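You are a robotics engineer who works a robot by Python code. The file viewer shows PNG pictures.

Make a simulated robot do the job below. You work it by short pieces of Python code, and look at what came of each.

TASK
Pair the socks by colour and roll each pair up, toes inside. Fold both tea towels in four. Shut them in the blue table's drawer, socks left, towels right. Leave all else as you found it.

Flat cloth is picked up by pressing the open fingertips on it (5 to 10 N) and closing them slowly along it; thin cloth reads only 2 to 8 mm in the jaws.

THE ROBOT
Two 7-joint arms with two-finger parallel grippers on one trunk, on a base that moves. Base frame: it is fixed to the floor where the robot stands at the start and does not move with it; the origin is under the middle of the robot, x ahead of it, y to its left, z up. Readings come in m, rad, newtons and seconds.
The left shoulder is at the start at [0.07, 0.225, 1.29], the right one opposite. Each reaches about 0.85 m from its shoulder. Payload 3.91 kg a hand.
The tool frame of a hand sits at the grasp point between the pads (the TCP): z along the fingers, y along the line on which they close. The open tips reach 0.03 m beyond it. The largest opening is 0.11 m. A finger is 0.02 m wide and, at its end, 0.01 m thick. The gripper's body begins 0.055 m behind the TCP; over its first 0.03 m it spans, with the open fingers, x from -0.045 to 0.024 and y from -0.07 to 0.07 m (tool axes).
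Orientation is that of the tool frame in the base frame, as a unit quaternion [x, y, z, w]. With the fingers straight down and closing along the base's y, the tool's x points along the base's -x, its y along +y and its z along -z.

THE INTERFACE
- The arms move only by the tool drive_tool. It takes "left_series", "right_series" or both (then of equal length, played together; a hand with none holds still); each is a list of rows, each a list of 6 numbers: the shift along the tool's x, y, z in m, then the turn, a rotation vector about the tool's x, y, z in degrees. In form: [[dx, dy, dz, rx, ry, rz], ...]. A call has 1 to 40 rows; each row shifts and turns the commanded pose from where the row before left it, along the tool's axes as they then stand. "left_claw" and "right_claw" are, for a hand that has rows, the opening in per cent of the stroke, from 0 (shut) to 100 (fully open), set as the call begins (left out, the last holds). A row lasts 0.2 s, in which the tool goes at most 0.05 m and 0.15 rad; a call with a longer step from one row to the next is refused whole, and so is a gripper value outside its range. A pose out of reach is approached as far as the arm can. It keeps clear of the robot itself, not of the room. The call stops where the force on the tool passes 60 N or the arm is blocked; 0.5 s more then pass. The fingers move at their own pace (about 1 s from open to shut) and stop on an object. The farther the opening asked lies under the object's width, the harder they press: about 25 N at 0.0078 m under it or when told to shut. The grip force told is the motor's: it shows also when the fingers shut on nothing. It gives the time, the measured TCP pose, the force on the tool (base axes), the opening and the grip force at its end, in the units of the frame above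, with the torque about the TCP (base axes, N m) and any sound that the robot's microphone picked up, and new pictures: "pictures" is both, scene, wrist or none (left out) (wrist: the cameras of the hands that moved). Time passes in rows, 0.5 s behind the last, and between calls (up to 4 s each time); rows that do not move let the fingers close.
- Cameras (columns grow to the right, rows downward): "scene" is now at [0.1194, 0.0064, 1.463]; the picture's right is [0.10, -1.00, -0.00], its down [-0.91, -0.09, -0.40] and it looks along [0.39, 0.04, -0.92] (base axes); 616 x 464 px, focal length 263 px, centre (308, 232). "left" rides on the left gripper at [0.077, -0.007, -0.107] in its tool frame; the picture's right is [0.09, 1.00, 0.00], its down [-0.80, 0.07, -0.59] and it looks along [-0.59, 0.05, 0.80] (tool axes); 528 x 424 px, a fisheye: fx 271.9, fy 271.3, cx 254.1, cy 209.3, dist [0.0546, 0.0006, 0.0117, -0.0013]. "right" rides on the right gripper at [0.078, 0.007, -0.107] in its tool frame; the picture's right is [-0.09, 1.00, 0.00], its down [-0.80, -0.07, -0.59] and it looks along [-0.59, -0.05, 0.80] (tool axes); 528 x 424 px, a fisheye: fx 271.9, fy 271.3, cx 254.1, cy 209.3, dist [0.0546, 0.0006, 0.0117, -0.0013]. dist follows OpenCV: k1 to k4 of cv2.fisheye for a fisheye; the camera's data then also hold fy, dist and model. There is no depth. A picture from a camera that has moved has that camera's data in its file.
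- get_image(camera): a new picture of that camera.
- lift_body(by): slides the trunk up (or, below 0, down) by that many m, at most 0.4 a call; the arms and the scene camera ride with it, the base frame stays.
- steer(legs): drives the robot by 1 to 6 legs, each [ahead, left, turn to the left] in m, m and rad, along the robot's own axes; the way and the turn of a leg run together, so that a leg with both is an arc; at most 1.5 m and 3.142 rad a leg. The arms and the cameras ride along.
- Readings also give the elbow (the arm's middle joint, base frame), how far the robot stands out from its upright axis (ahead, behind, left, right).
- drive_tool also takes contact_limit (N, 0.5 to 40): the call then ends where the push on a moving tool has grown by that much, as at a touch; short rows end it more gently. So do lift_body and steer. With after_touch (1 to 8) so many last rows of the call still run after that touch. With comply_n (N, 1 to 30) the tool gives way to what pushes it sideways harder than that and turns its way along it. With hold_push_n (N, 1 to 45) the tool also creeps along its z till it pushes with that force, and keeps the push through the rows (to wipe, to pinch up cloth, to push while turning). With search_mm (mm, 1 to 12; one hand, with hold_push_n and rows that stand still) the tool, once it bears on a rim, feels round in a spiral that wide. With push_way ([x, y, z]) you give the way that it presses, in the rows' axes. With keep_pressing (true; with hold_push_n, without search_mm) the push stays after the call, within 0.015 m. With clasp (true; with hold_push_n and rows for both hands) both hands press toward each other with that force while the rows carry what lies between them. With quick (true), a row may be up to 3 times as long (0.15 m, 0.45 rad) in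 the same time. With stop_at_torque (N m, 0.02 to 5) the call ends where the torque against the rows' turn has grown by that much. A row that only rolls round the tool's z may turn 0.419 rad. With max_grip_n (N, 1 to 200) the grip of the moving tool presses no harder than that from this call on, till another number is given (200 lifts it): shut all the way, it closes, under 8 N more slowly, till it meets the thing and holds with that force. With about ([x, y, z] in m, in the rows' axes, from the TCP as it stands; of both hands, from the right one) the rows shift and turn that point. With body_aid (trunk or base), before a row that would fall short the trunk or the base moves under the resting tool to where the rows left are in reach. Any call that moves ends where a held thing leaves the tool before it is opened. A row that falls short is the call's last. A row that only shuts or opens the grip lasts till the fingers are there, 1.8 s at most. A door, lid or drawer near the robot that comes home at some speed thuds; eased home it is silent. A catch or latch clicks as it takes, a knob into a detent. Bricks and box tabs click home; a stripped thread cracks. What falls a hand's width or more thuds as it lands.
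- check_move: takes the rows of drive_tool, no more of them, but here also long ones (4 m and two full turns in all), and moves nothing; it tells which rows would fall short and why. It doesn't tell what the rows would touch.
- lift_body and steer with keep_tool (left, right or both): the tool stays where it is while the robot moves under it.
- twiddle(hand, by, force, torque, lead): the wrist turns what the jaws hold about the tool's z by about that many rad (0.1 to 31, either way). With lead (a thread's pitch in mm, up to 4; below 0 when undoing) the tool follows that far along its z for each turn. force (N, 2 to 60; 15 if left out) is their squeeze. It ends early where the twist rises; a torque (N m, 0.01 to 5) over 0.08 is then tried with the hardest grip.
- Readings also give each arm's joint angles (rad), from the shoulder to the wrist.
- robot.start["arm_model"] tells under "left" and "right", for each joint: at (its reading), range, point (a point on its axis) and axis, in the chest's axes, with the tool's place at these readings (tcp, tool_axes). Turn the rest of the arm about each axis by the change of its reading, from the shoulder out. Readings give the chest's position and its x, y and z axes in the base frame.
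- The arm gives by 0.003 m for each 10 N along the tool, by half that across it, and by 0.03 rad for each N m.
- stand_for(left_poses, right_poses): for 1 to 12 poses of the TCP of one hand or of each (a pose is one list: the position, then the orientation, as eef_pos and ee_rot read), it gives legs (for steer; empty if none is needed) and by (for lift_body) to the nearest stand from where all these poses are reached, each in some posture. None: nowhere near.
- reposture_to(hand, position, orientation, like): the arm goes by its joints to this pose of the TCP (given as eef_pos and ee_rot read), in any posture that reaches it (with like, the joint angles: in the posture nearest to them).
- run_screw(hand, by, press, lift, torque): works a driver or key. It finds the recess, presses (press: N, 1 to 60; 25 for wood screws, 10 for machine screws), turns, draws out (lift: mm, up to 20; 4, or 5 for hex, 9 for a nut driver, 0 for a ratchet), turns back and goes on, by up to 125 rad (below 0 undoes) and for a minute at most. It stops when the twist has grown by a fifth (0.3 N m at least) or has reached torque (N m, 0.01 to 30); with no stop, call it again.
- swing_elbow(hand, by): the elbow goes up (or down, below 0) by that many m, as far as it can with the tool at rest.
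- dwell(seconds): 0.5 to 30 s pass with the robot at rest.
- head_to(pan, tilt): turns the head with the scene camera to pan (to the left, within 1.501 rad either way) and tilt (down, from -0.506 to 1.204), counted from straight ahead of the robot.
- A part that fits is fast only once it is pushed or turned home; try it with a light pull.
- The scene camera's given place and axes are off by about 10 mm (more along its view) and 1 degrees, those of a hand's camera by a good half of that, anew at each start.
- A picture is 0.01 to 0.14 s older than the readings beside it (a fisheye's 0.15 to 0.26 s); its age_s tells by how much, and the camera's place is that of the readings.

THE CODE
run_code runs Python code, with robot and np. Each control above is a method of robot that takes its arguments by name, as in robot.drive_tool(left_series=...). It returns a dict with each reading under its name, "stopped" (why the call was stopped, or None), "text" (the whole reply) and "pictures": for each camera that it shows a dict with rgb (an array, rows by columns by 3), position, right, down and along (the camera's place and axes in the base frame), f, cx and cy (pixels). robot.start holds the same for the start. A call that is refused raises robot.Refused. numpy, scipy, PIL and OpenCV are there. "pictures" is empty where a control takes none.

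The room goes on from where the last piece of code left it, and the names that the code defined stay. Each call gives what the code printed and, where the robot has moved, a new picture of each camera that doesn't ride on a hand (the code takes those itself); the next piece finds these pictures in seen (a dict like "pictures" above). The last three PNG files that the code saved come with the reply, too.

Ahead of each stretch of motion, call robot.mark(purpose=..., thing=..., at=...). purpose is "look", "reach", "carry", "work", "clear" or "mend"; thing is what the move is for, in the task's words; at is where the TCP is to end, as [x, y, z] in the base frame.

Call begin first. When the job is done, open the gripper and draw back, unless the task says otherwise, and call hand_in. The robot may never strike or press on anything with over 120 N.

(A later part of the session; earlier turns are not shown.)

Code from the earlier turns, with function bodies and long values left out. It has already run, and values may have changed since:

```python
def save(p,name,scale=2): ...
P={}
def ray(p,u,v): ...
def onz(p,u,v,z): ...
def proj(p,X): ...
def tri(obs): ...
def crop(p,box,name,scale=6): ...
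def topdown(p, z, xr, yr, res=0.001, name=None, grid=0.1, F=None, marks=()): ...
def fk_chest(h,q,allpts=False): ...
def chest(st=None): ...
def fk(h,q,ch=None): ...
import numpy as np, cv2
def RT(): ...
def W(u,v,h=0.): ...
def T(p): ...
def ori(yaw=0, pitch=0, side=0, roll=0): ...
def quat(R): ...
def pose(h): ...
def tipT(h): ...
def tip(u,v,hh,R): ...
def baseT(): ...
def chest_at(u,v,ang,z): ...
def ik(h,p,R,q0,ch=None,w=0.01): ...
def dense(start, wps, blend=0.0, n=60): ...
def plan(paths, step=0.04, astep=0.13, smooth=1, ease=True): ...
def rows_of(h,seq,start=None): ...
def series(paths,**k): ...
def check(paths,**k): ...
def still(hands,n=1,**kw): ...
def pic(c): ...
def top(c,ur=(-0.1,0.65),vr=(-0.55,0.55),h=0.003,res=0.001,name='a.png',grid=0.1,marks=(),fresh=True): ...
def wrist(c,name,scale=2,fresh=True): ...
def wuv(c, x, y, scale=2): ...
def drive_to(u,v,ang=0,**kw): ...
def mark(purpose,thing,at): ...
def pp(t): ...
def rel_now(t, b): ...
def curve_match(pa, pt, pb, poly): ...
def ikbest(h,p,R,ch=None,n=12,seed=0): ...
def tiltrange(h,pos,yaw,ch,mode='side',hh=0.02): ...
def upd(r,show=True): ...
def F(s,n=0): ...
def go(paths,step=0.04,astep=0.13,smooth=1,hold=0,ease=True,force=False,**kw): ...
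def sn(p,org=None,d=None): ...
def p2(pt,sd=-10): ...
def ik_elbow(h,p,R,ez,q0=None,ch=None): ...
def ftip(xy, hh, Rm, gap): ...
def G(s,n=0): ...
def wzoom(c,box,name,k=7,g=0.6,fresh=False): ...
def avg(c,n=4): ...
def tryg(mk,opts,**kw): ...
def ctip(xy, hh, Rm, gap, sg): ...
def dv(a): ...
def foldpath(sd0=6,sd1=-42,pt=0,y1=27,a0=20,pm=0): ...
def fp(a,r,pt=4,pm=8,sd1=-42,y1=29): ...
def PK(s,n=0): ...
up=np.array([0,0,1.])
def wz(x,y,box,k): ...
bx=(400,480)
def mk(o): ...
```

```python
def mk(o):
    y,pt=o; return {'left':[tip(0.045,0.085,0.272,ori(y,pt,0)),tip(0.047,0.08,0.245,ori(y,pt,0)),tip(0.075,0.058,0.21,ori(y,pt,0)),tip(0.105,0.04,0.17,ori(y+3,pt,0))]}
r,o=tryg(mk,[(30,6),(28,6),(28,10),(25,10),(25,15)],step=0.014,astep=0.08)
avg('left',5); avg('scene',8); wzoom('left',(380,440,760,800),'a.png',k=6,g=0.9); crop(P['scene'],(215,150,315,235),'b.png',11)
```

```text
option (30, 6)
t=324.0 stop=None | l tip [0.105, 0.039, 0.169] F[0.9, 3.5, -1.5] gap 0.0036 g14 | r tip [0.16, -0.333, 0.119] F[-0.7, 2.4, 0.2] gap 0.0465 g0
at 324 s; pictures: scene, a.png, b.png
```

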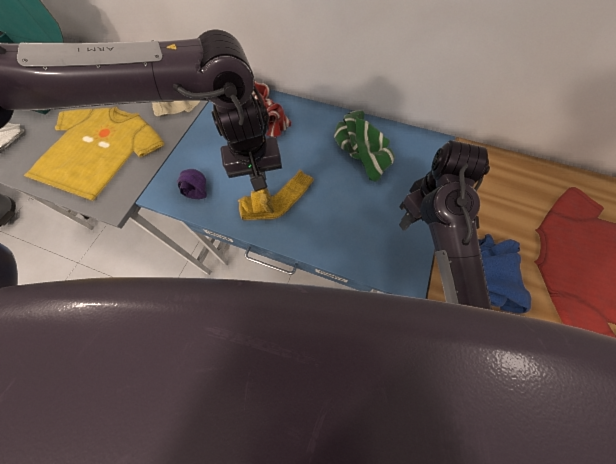

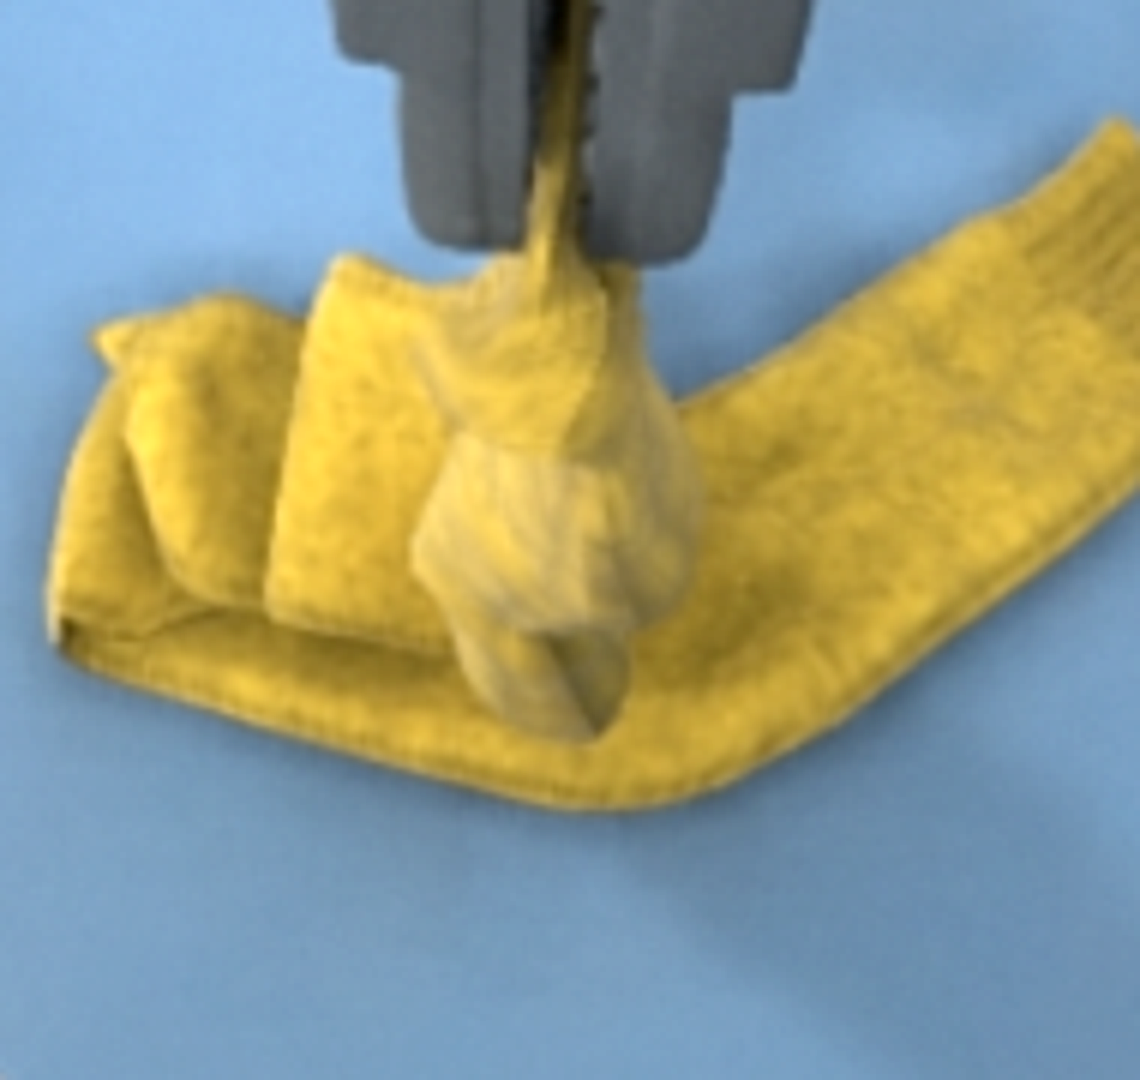

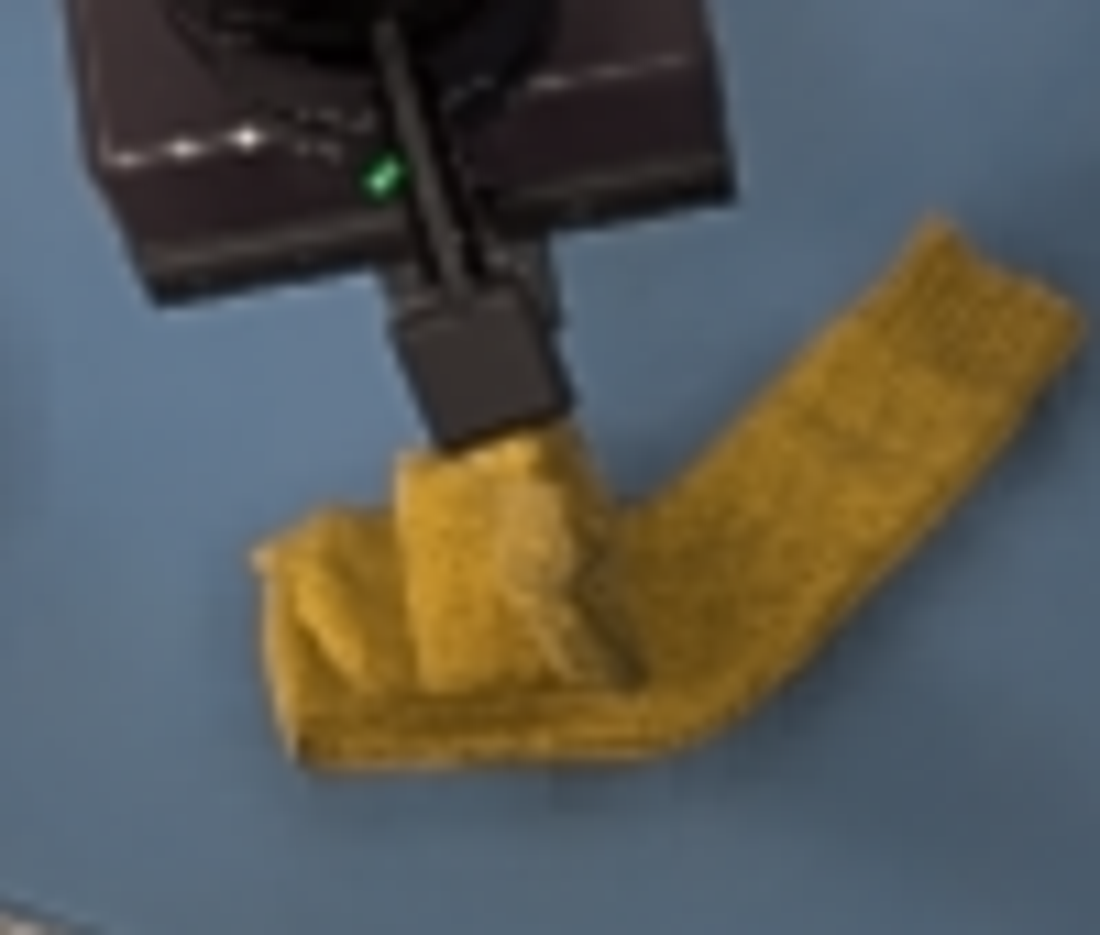

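```python
def mk(o):
    y,pt,sd=o; return {'left':[tip(0.15,0.018,0.14,ori(33+(y-33)*0.25,pt,0)),tip(0.21,-0.004,0.092,ori(33+(y-33)*0.65,pt,sd*0.5)),tip(0.243,-0.015,0.05,ori(y,pt*0.5,sd))]}
r,o=tryg(mk,[(72,4,5),(66,4,5),(60,4,5),(55,4,5),(50,4,5),(45,4,5)],step=0.02,astep=0.1)
avg('left',5); avg('scene',8); wrist('left','a.png',fresh=False); top('scene',(0.02,0.32),(-0.08,0.2),0.018,0.0003,name='b.png',grid=0.04,fresh=False)
```

```text
option (66, 4, 5)
t=327.8 stop=None | l tip [0.245, -0.016, 0.05] F[1.3, 2.0, -2.2] gap 0.0036 g15 | r tip [0.16, -0.334, 0.119] F[-0.6, 1.7, 0.9] gap 0.0465 g0
at 328 s; pictures: scene, a.png, b.png
```

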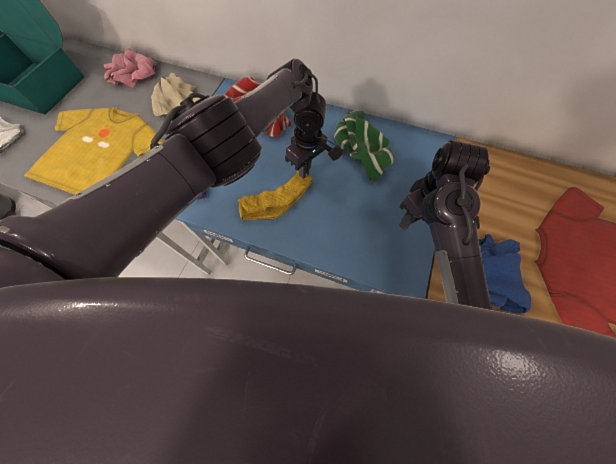

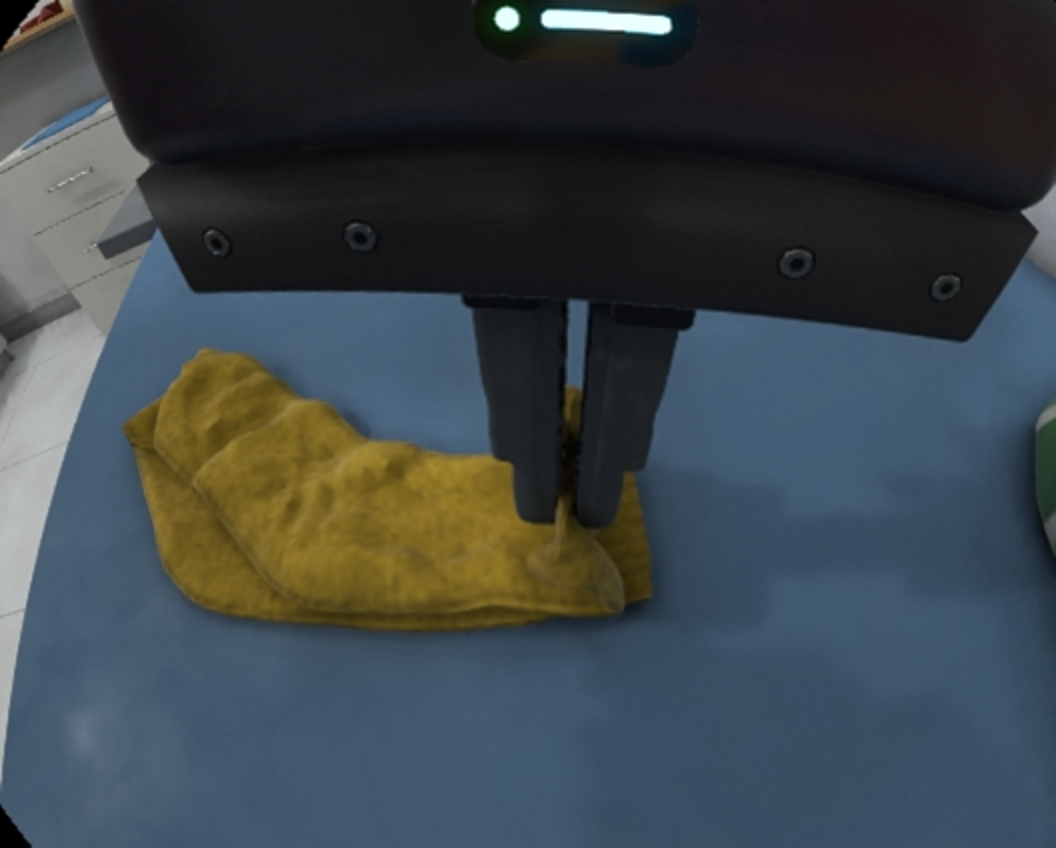

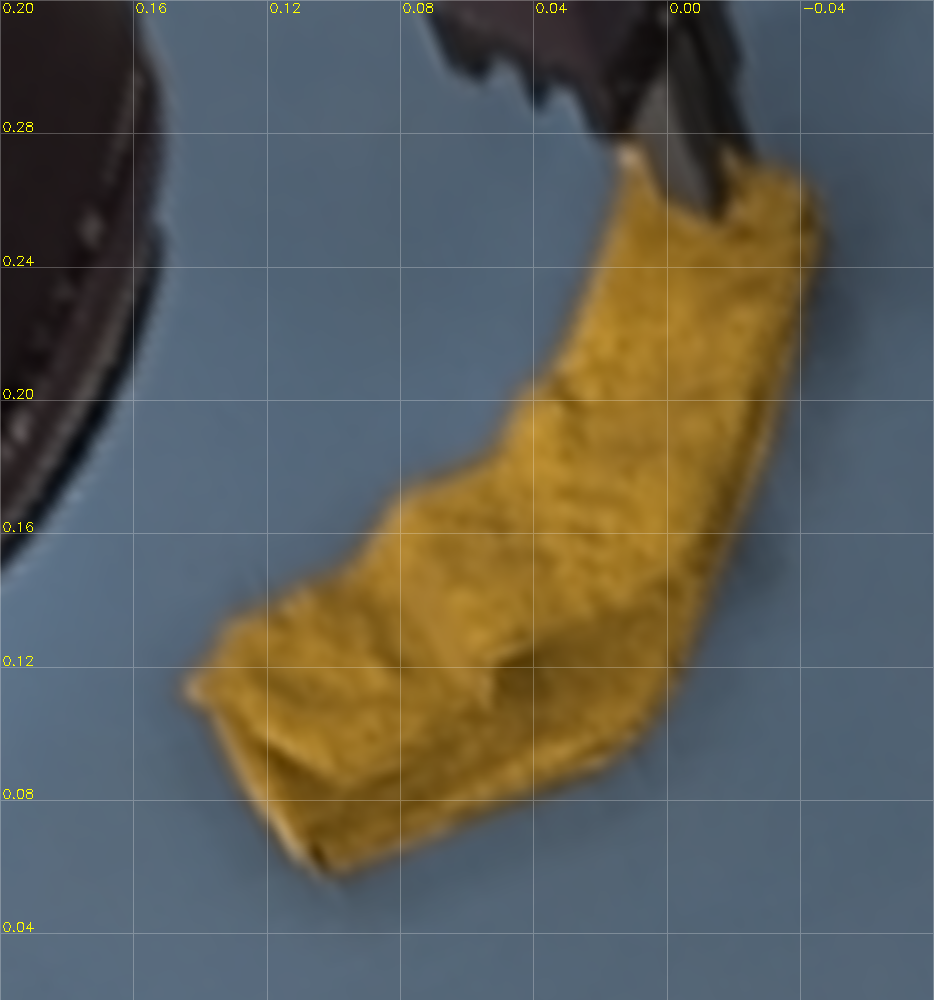

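```python
avg('left',10); avg('scene',12)
wzoom('left',(100,320,420,640),'a.png',k=7,g=1.0); wzoom('left',(440,360,700,660),'b.png',k=7,g=1.0); crop(P['scene'],(230,165,320,228),'c.png',13)
```

```text
at 328 s; pictures: a.png, b.png, c.png
```

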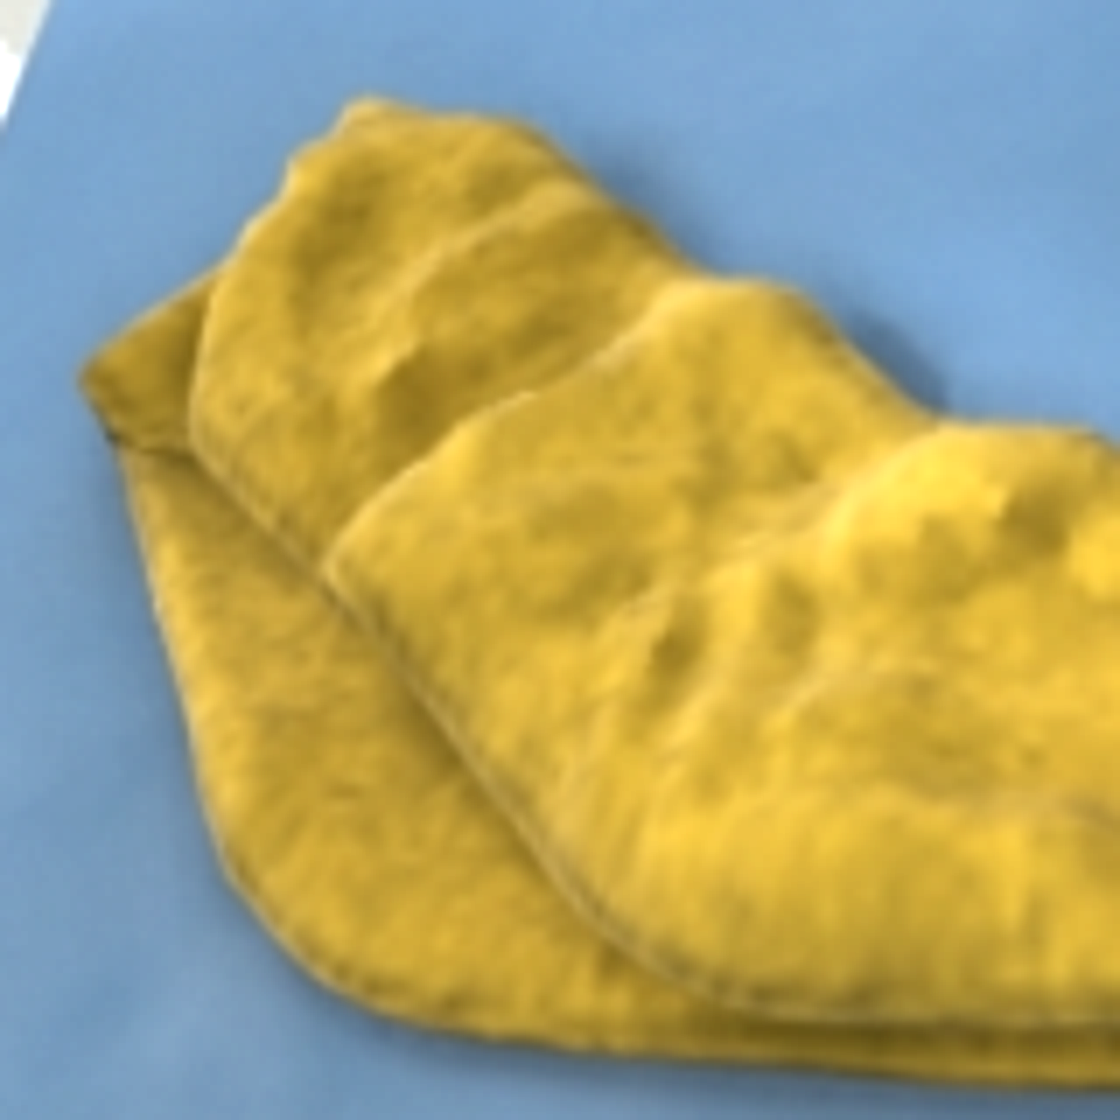

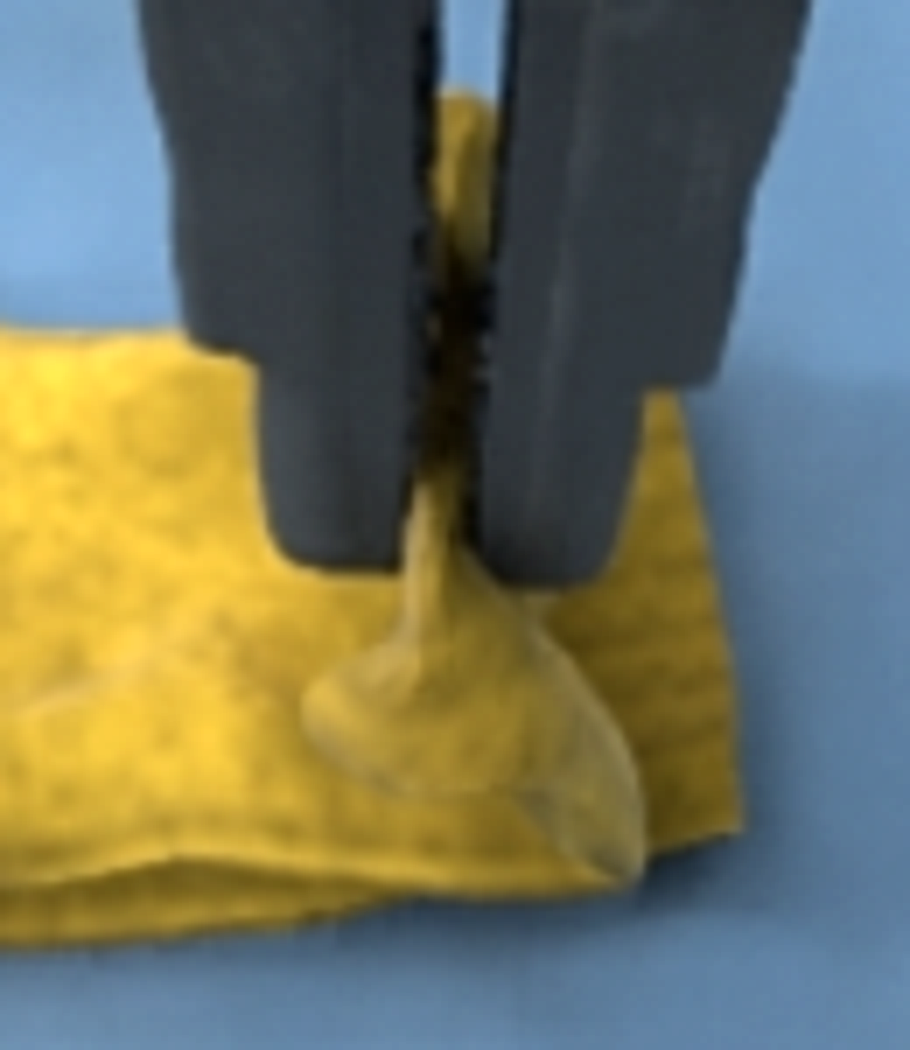

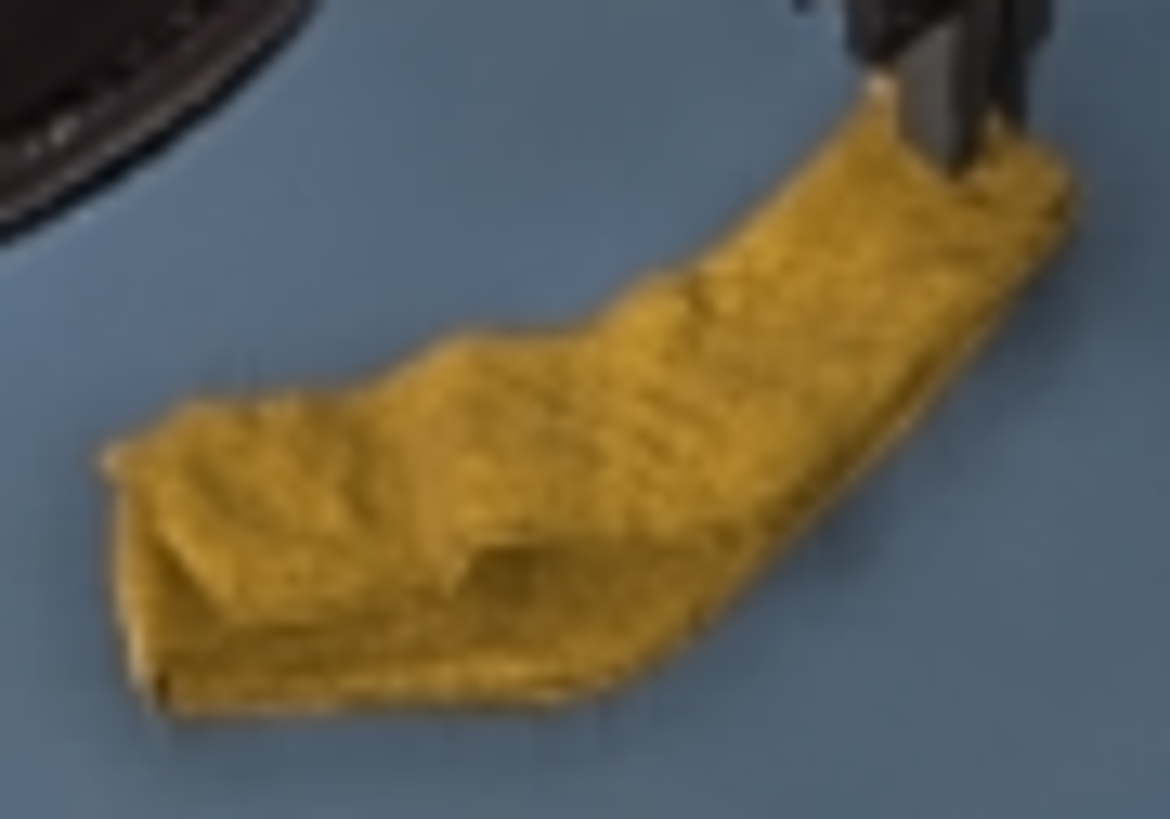

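```python
def mk(o):
    y,sd=o; return {'left':[tip(0.259,-0.021,0.027,ori(y,2,sd))]}
r,o=tryg(mk,[(68,10),(66,8),(66,5),(64,3)],step=0.012,astep=0.08)
p0,R0=pose('left'); fw=W(*dv(-17))-W(0,0)
mark('clear','inner yellow sock (cuff)',p0+fw*0.04+up*0.04)
r=still(['left'],1,left_claw=16)
r=go({'left':[(p0+fw*0.02-up*0.001,R0),(p0+fw*0.036+up*0.004,R0),(p0+fw*0.036+up*0.05,ori(60,2,2))]},step=0.015)
avg('left',5); avg('scene',8); wrist('left','a.png',fresh=False); top('scene',(0.02,0.34),(-0.08,0.2),0.018,0.0003,name='b.png',grid=0.04,fresh=False)
```

```text
option (68, 10)
t=329.1 stop=None | l tip [0.259, -0.02, 0.027] F[0.4, 4.4, -1.5] gap 0.0036 g14 | r tip [0.16, -0.334, 0.119] F[-1.4, 1.1, 1.1] gap 0.0465 g0
t=330.1 stop=None | l tip [0.259, -0.021, 0.027] F[0.7, 4.2, -2.2] gap 0.0177 g0 | r tip [0.16, -0.334, 0.119] F[-1.3, 1.0, 1.1] gap 0.0465 g0
    {'left_mean force': [-0.94, 4.26, -2.02], 'right_mean force': [-1.64, 0.48, 1.09]}
Traceback (most recent call last):
  File "code136", line 7, in <module>
    r=go({'left':[(p0+fw*0.02-up*0.001,R0),(p0+fw*0.036+up*0.004,R0),(p0+fw*0.036+up*0.05,ori(60,2,2))]},step=0.015)
  File "code22", line 7, in go
    if 'every row' not in r['text']: raise RuntimeError('not moved: '+r['text'])
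                                     ^^^^^^^^^^^^^^^^^^^^^^^^^^^^^^^^^^^^^^^^^^^
RuntimeError: not moved: left hand would fall short: row 1, 2, 3 (row 1: the arm is stretched; short by 0.005 m and 0.0 rad; another posture of the arm reaches the last pose; with body_aid the robot looks for a place from which the rows are in reach)
at 330 s; pictures: scene
```

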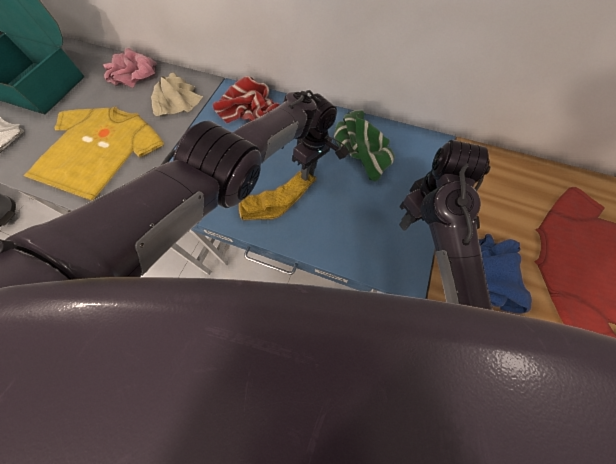

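```python
r=go({'left':[tip(0.278,-0.026,0.026,ori(66,2,2)),tip(0.296,-0.031,0.03,ori(64,2,-8)),tip(0.285,-0.025,0.08,ori(56,2,-8))]},step=0.015)
avg('left',5); avg('scene',8); wrist('left','a.png',fresh=False); top('scene',(0.02,0.34),(-0.08,0.2),0.018,0.0003,name='b.png',grid=0.04,fresh=False)
```

```text
t=331.9 stop=None | l tip [0.283, -0.023, 0.081] F[0.5, 3.5, -1.1] gap 0.0177 g0 | r tip [0.16, -0.334, 0.119] F[-0.6, 1.6, 0.5] gap 0.0465 g0
at 332 s; pictures: scene, a.png, b.png
```

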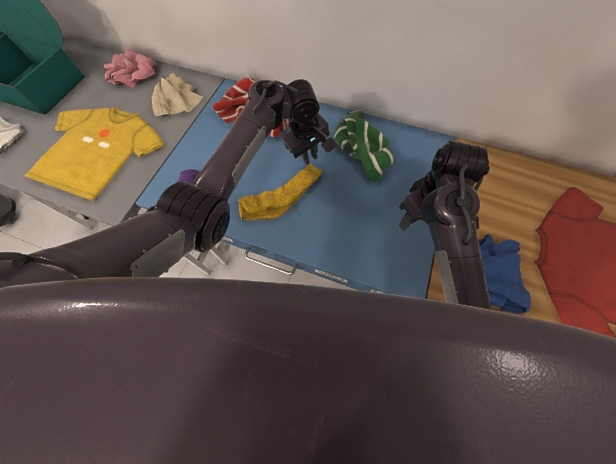

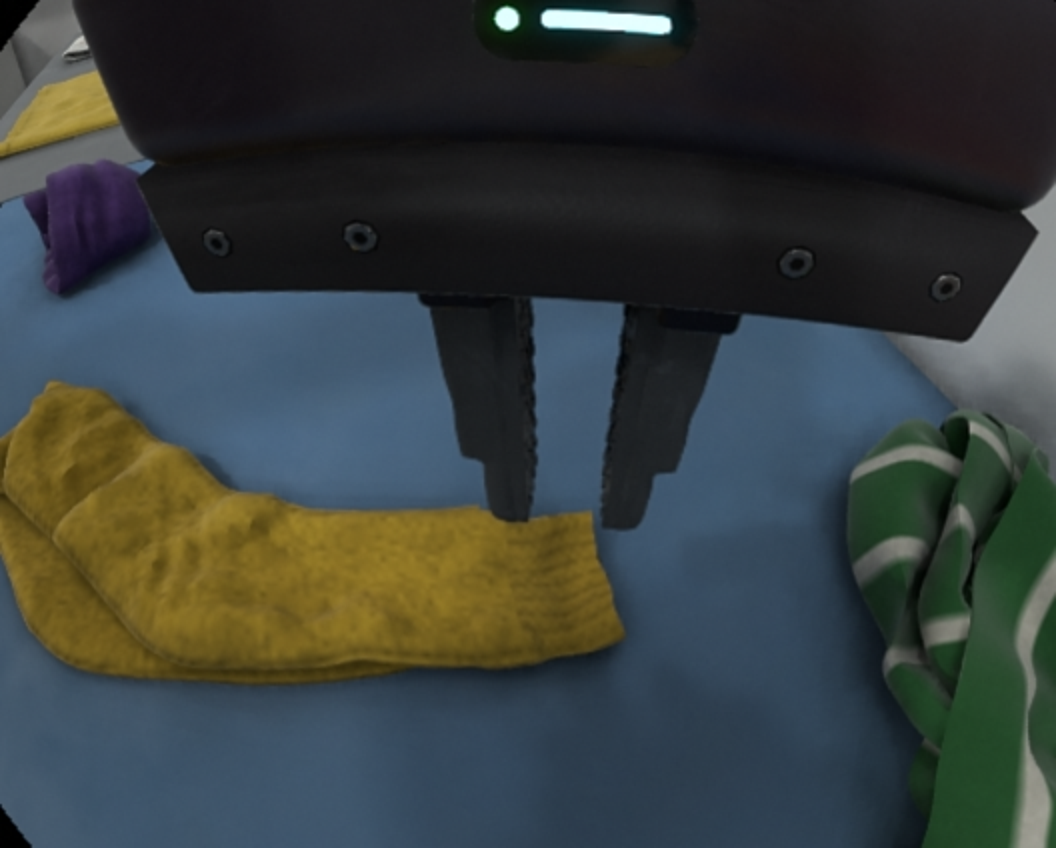

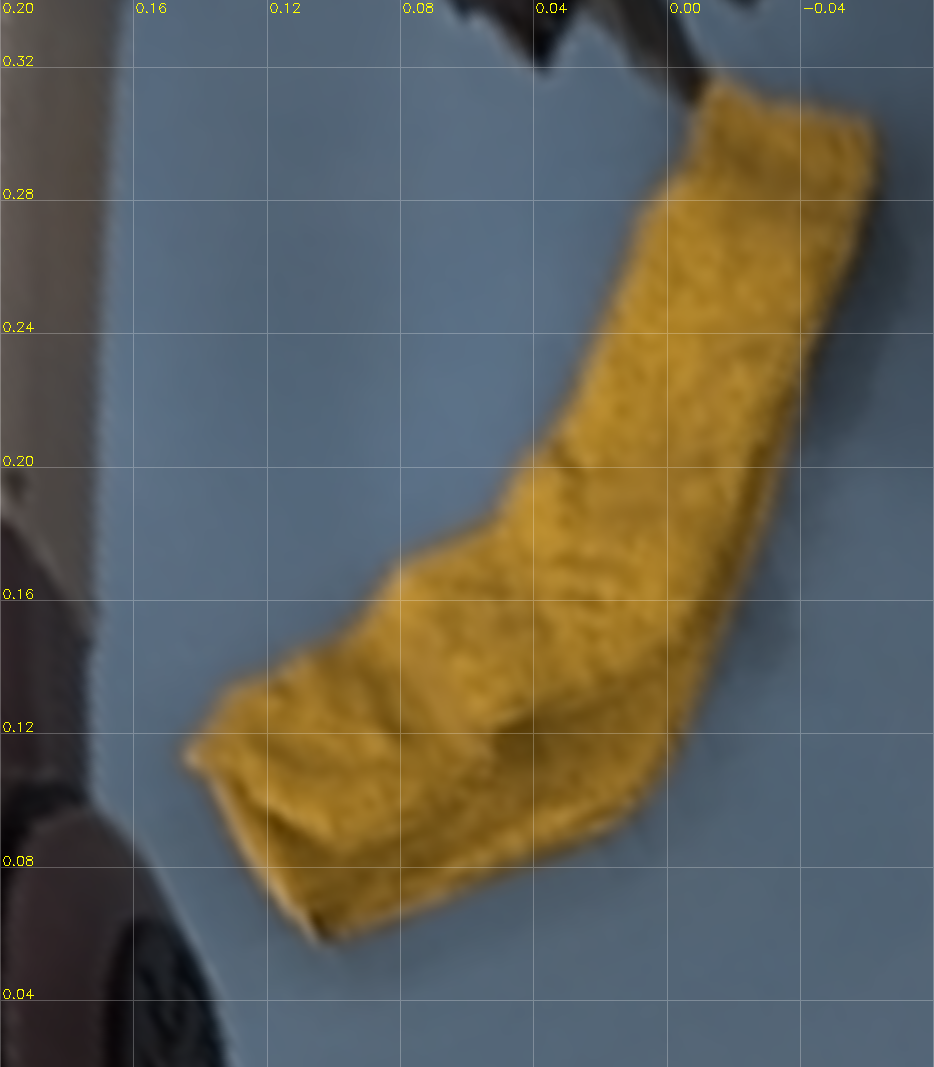

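```python
Q=np.array([0.116,0.101])
mark('reach','inner yellow sock (toe)',ctip(Q,0.022,ori(28,3,-3),0.04,-1)[0])
def mk(pt): return {'left':[tip(0.19,0.06,0.09,ori(42,pt,-5)),ctip(Q,0.065,ori(28,pt,-3),0.04,-1)]}
r,o=tryg(mk,[3,6,9],step=0.04,left_claw=36)
avg('left',5); wzoom('left',(340,380,860,760),'a.png',k=4,g=0.9)
top('left',(0.03,0.20),(0.0,0.18),0.025,0.0002,name='b.png',grid=0.02,fresh=False); print(T(P['left']['position']))
```

```text
option 3
t=333.7 stop=None | l tip [0.106, 0.118, 0.064] F[-0.7, 0.8, -0.4] gap 0.0395 g0 | r tip [0.16, -0.333, 0.119] F[0.1, 1.9, -0.6] gap 0.0465 g0
[0.0325 0.0781 0.1978]
at 334 s; pictures: scene, a.png, b.png
```

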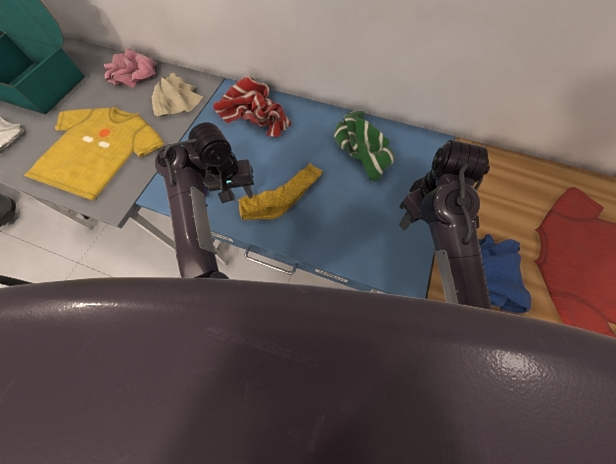

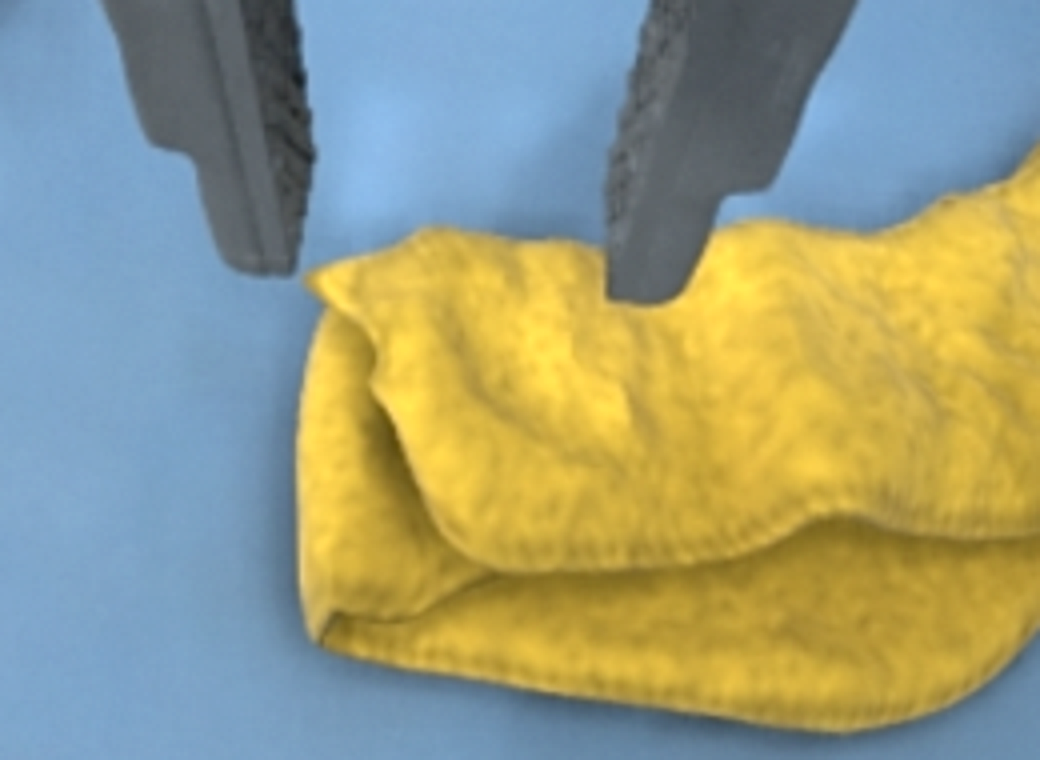

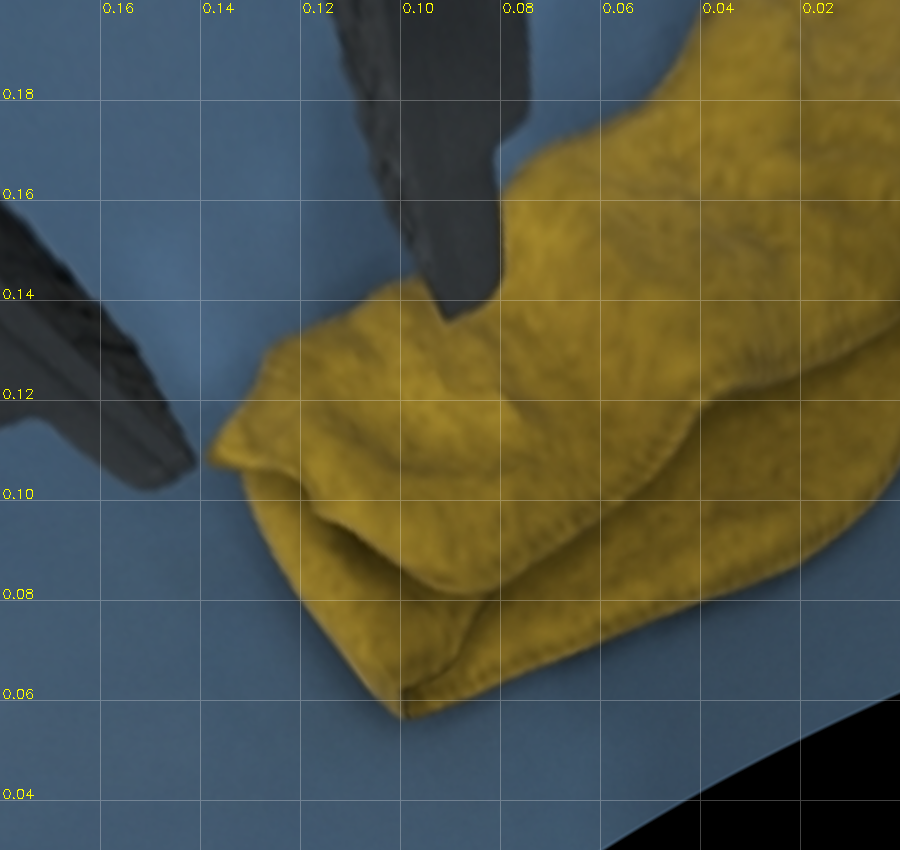

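```python
Q=np.array([0.119,0.096])
r=go({'left':[ctip(Q,0.04,ori(30,3,-4),0.046,-1),ctip(Q,0.0215,ori(30,3,5),0.046,-1)]},step=0.015,left_claw=42,hold=1)
wzoom('left',(340,330,860,710),'a.png',k=4,g=0.9,fresh=True)
r=go({'left':[ctip(Q,0.022,ori(30,3,5),0.022,-1),ctip(Q,0.0235,ori(30,3,4),0.004,-1)]},step=0.0045,left_claw=0,max_grip_n=18,hold=3)
wzoom('left',(340,330,860,710),'b.png',k=4,g=0.9,fresh=True)
```

```text
t=335.2 stop=None | l tip [0.108, 0.117, 0.024] F[-1.4, 1.2, 0.5] gap 0.0465 g0 | r tip [0.16, -0.333, 0.12] F[-1.1, 3.0, -0.8] gap 0.0465 g0
t=337.6 stop=None | l tip [0.118, 0.098, 0.024] F[1.1, 2.9, -0.1] gap 0.0039 g15 | r tip [0.16, -0.333, 0.119] F[-1.0, 3.0, -0.8] gap 0.0465 g0
    {'left_mean force': [0.09, 3.4, 0.09], 'right_mean force': [-2.05, 2.38, -0.76]}
at 338 s; pictures: scene, a.png, b.png
```

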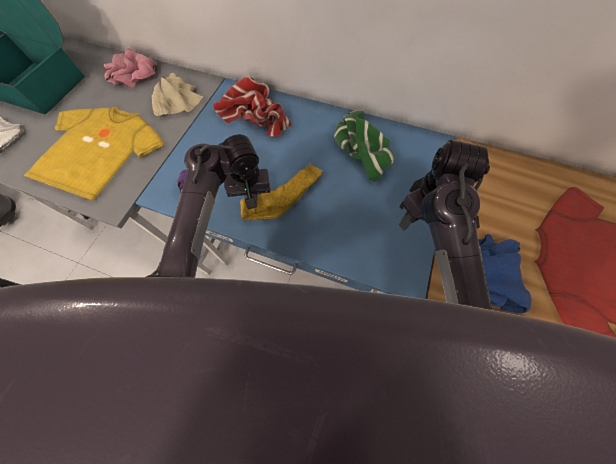

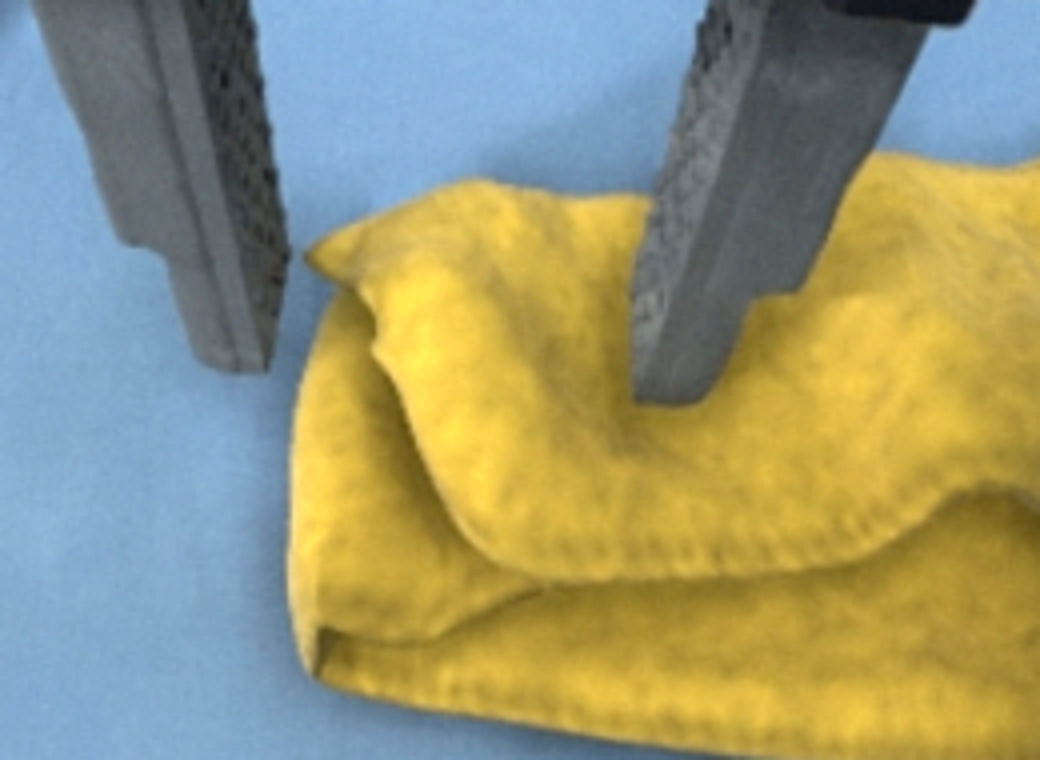

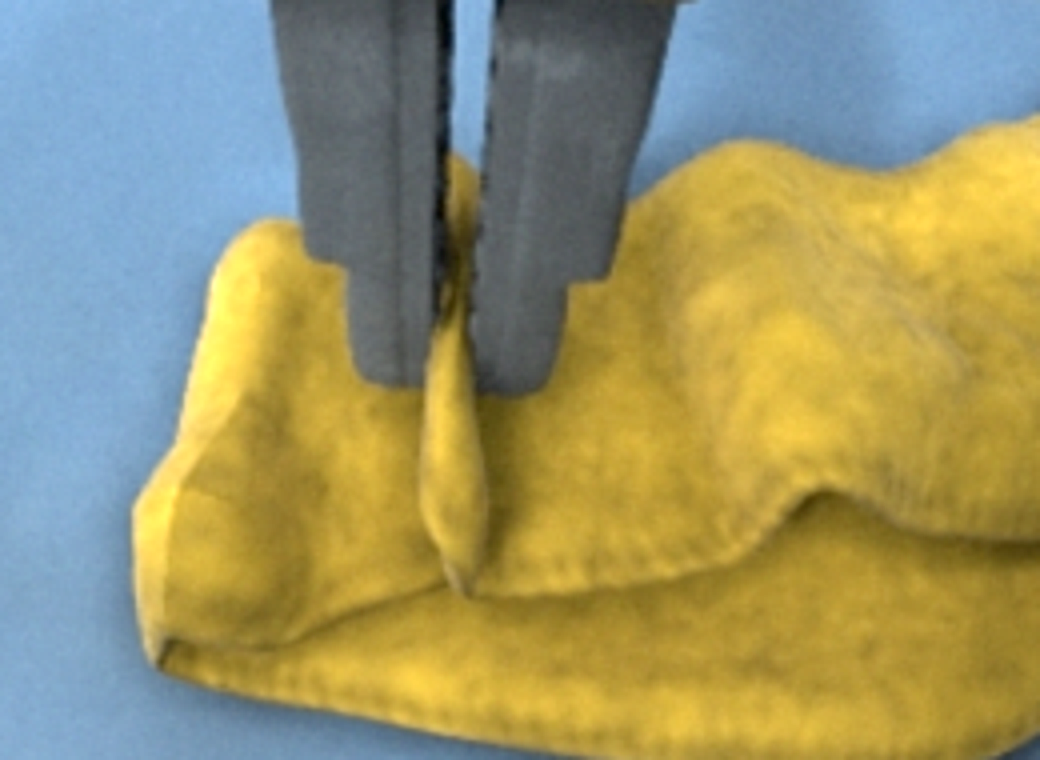

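```python
mark('work','inner yellow sock: line up and fold the toe',W(0.10,0.08,0.06))
def mk(o):
    y,pt=o; return {'left':[tip(0.115,0.088,0.05,ori(33,pt,0)),tip(0.09,0.07,0.082,ori((33+y)/2,pt,-8)),tip(0.058,0.06,0.09,ori(y,pt,-15))]}
r,o=tryg(mk,[(48,3),(45,6),(42,8),(38,10)],step=0.016,astep=0.1)
avg('left',4); avg('scene',6); wrist('left','a.png',fresh=False)
top('left',(0.02,0.34),(-0.08,0.2),0.015,0.0003,name='b.png',grid=0.04,fresh=False)
top('scene',(0.02,0.34),(-0.08,0.2),0.015,0.0003,name='c.png',grid=0.04,fresh=False)
```

```text
option (45, 6)
t=341.1 stop=None | l tip [0.058, 0.059, 0.091] F[1.7, 2.1, -0.3] gap 0.0039 g15 | r tip [0.16, -0.334, 0.119] F[-0.9, 1.8, 1.0] gap 0.0465 g0
at 342 s; pictures: scene, a.png, b.png, c.png
```

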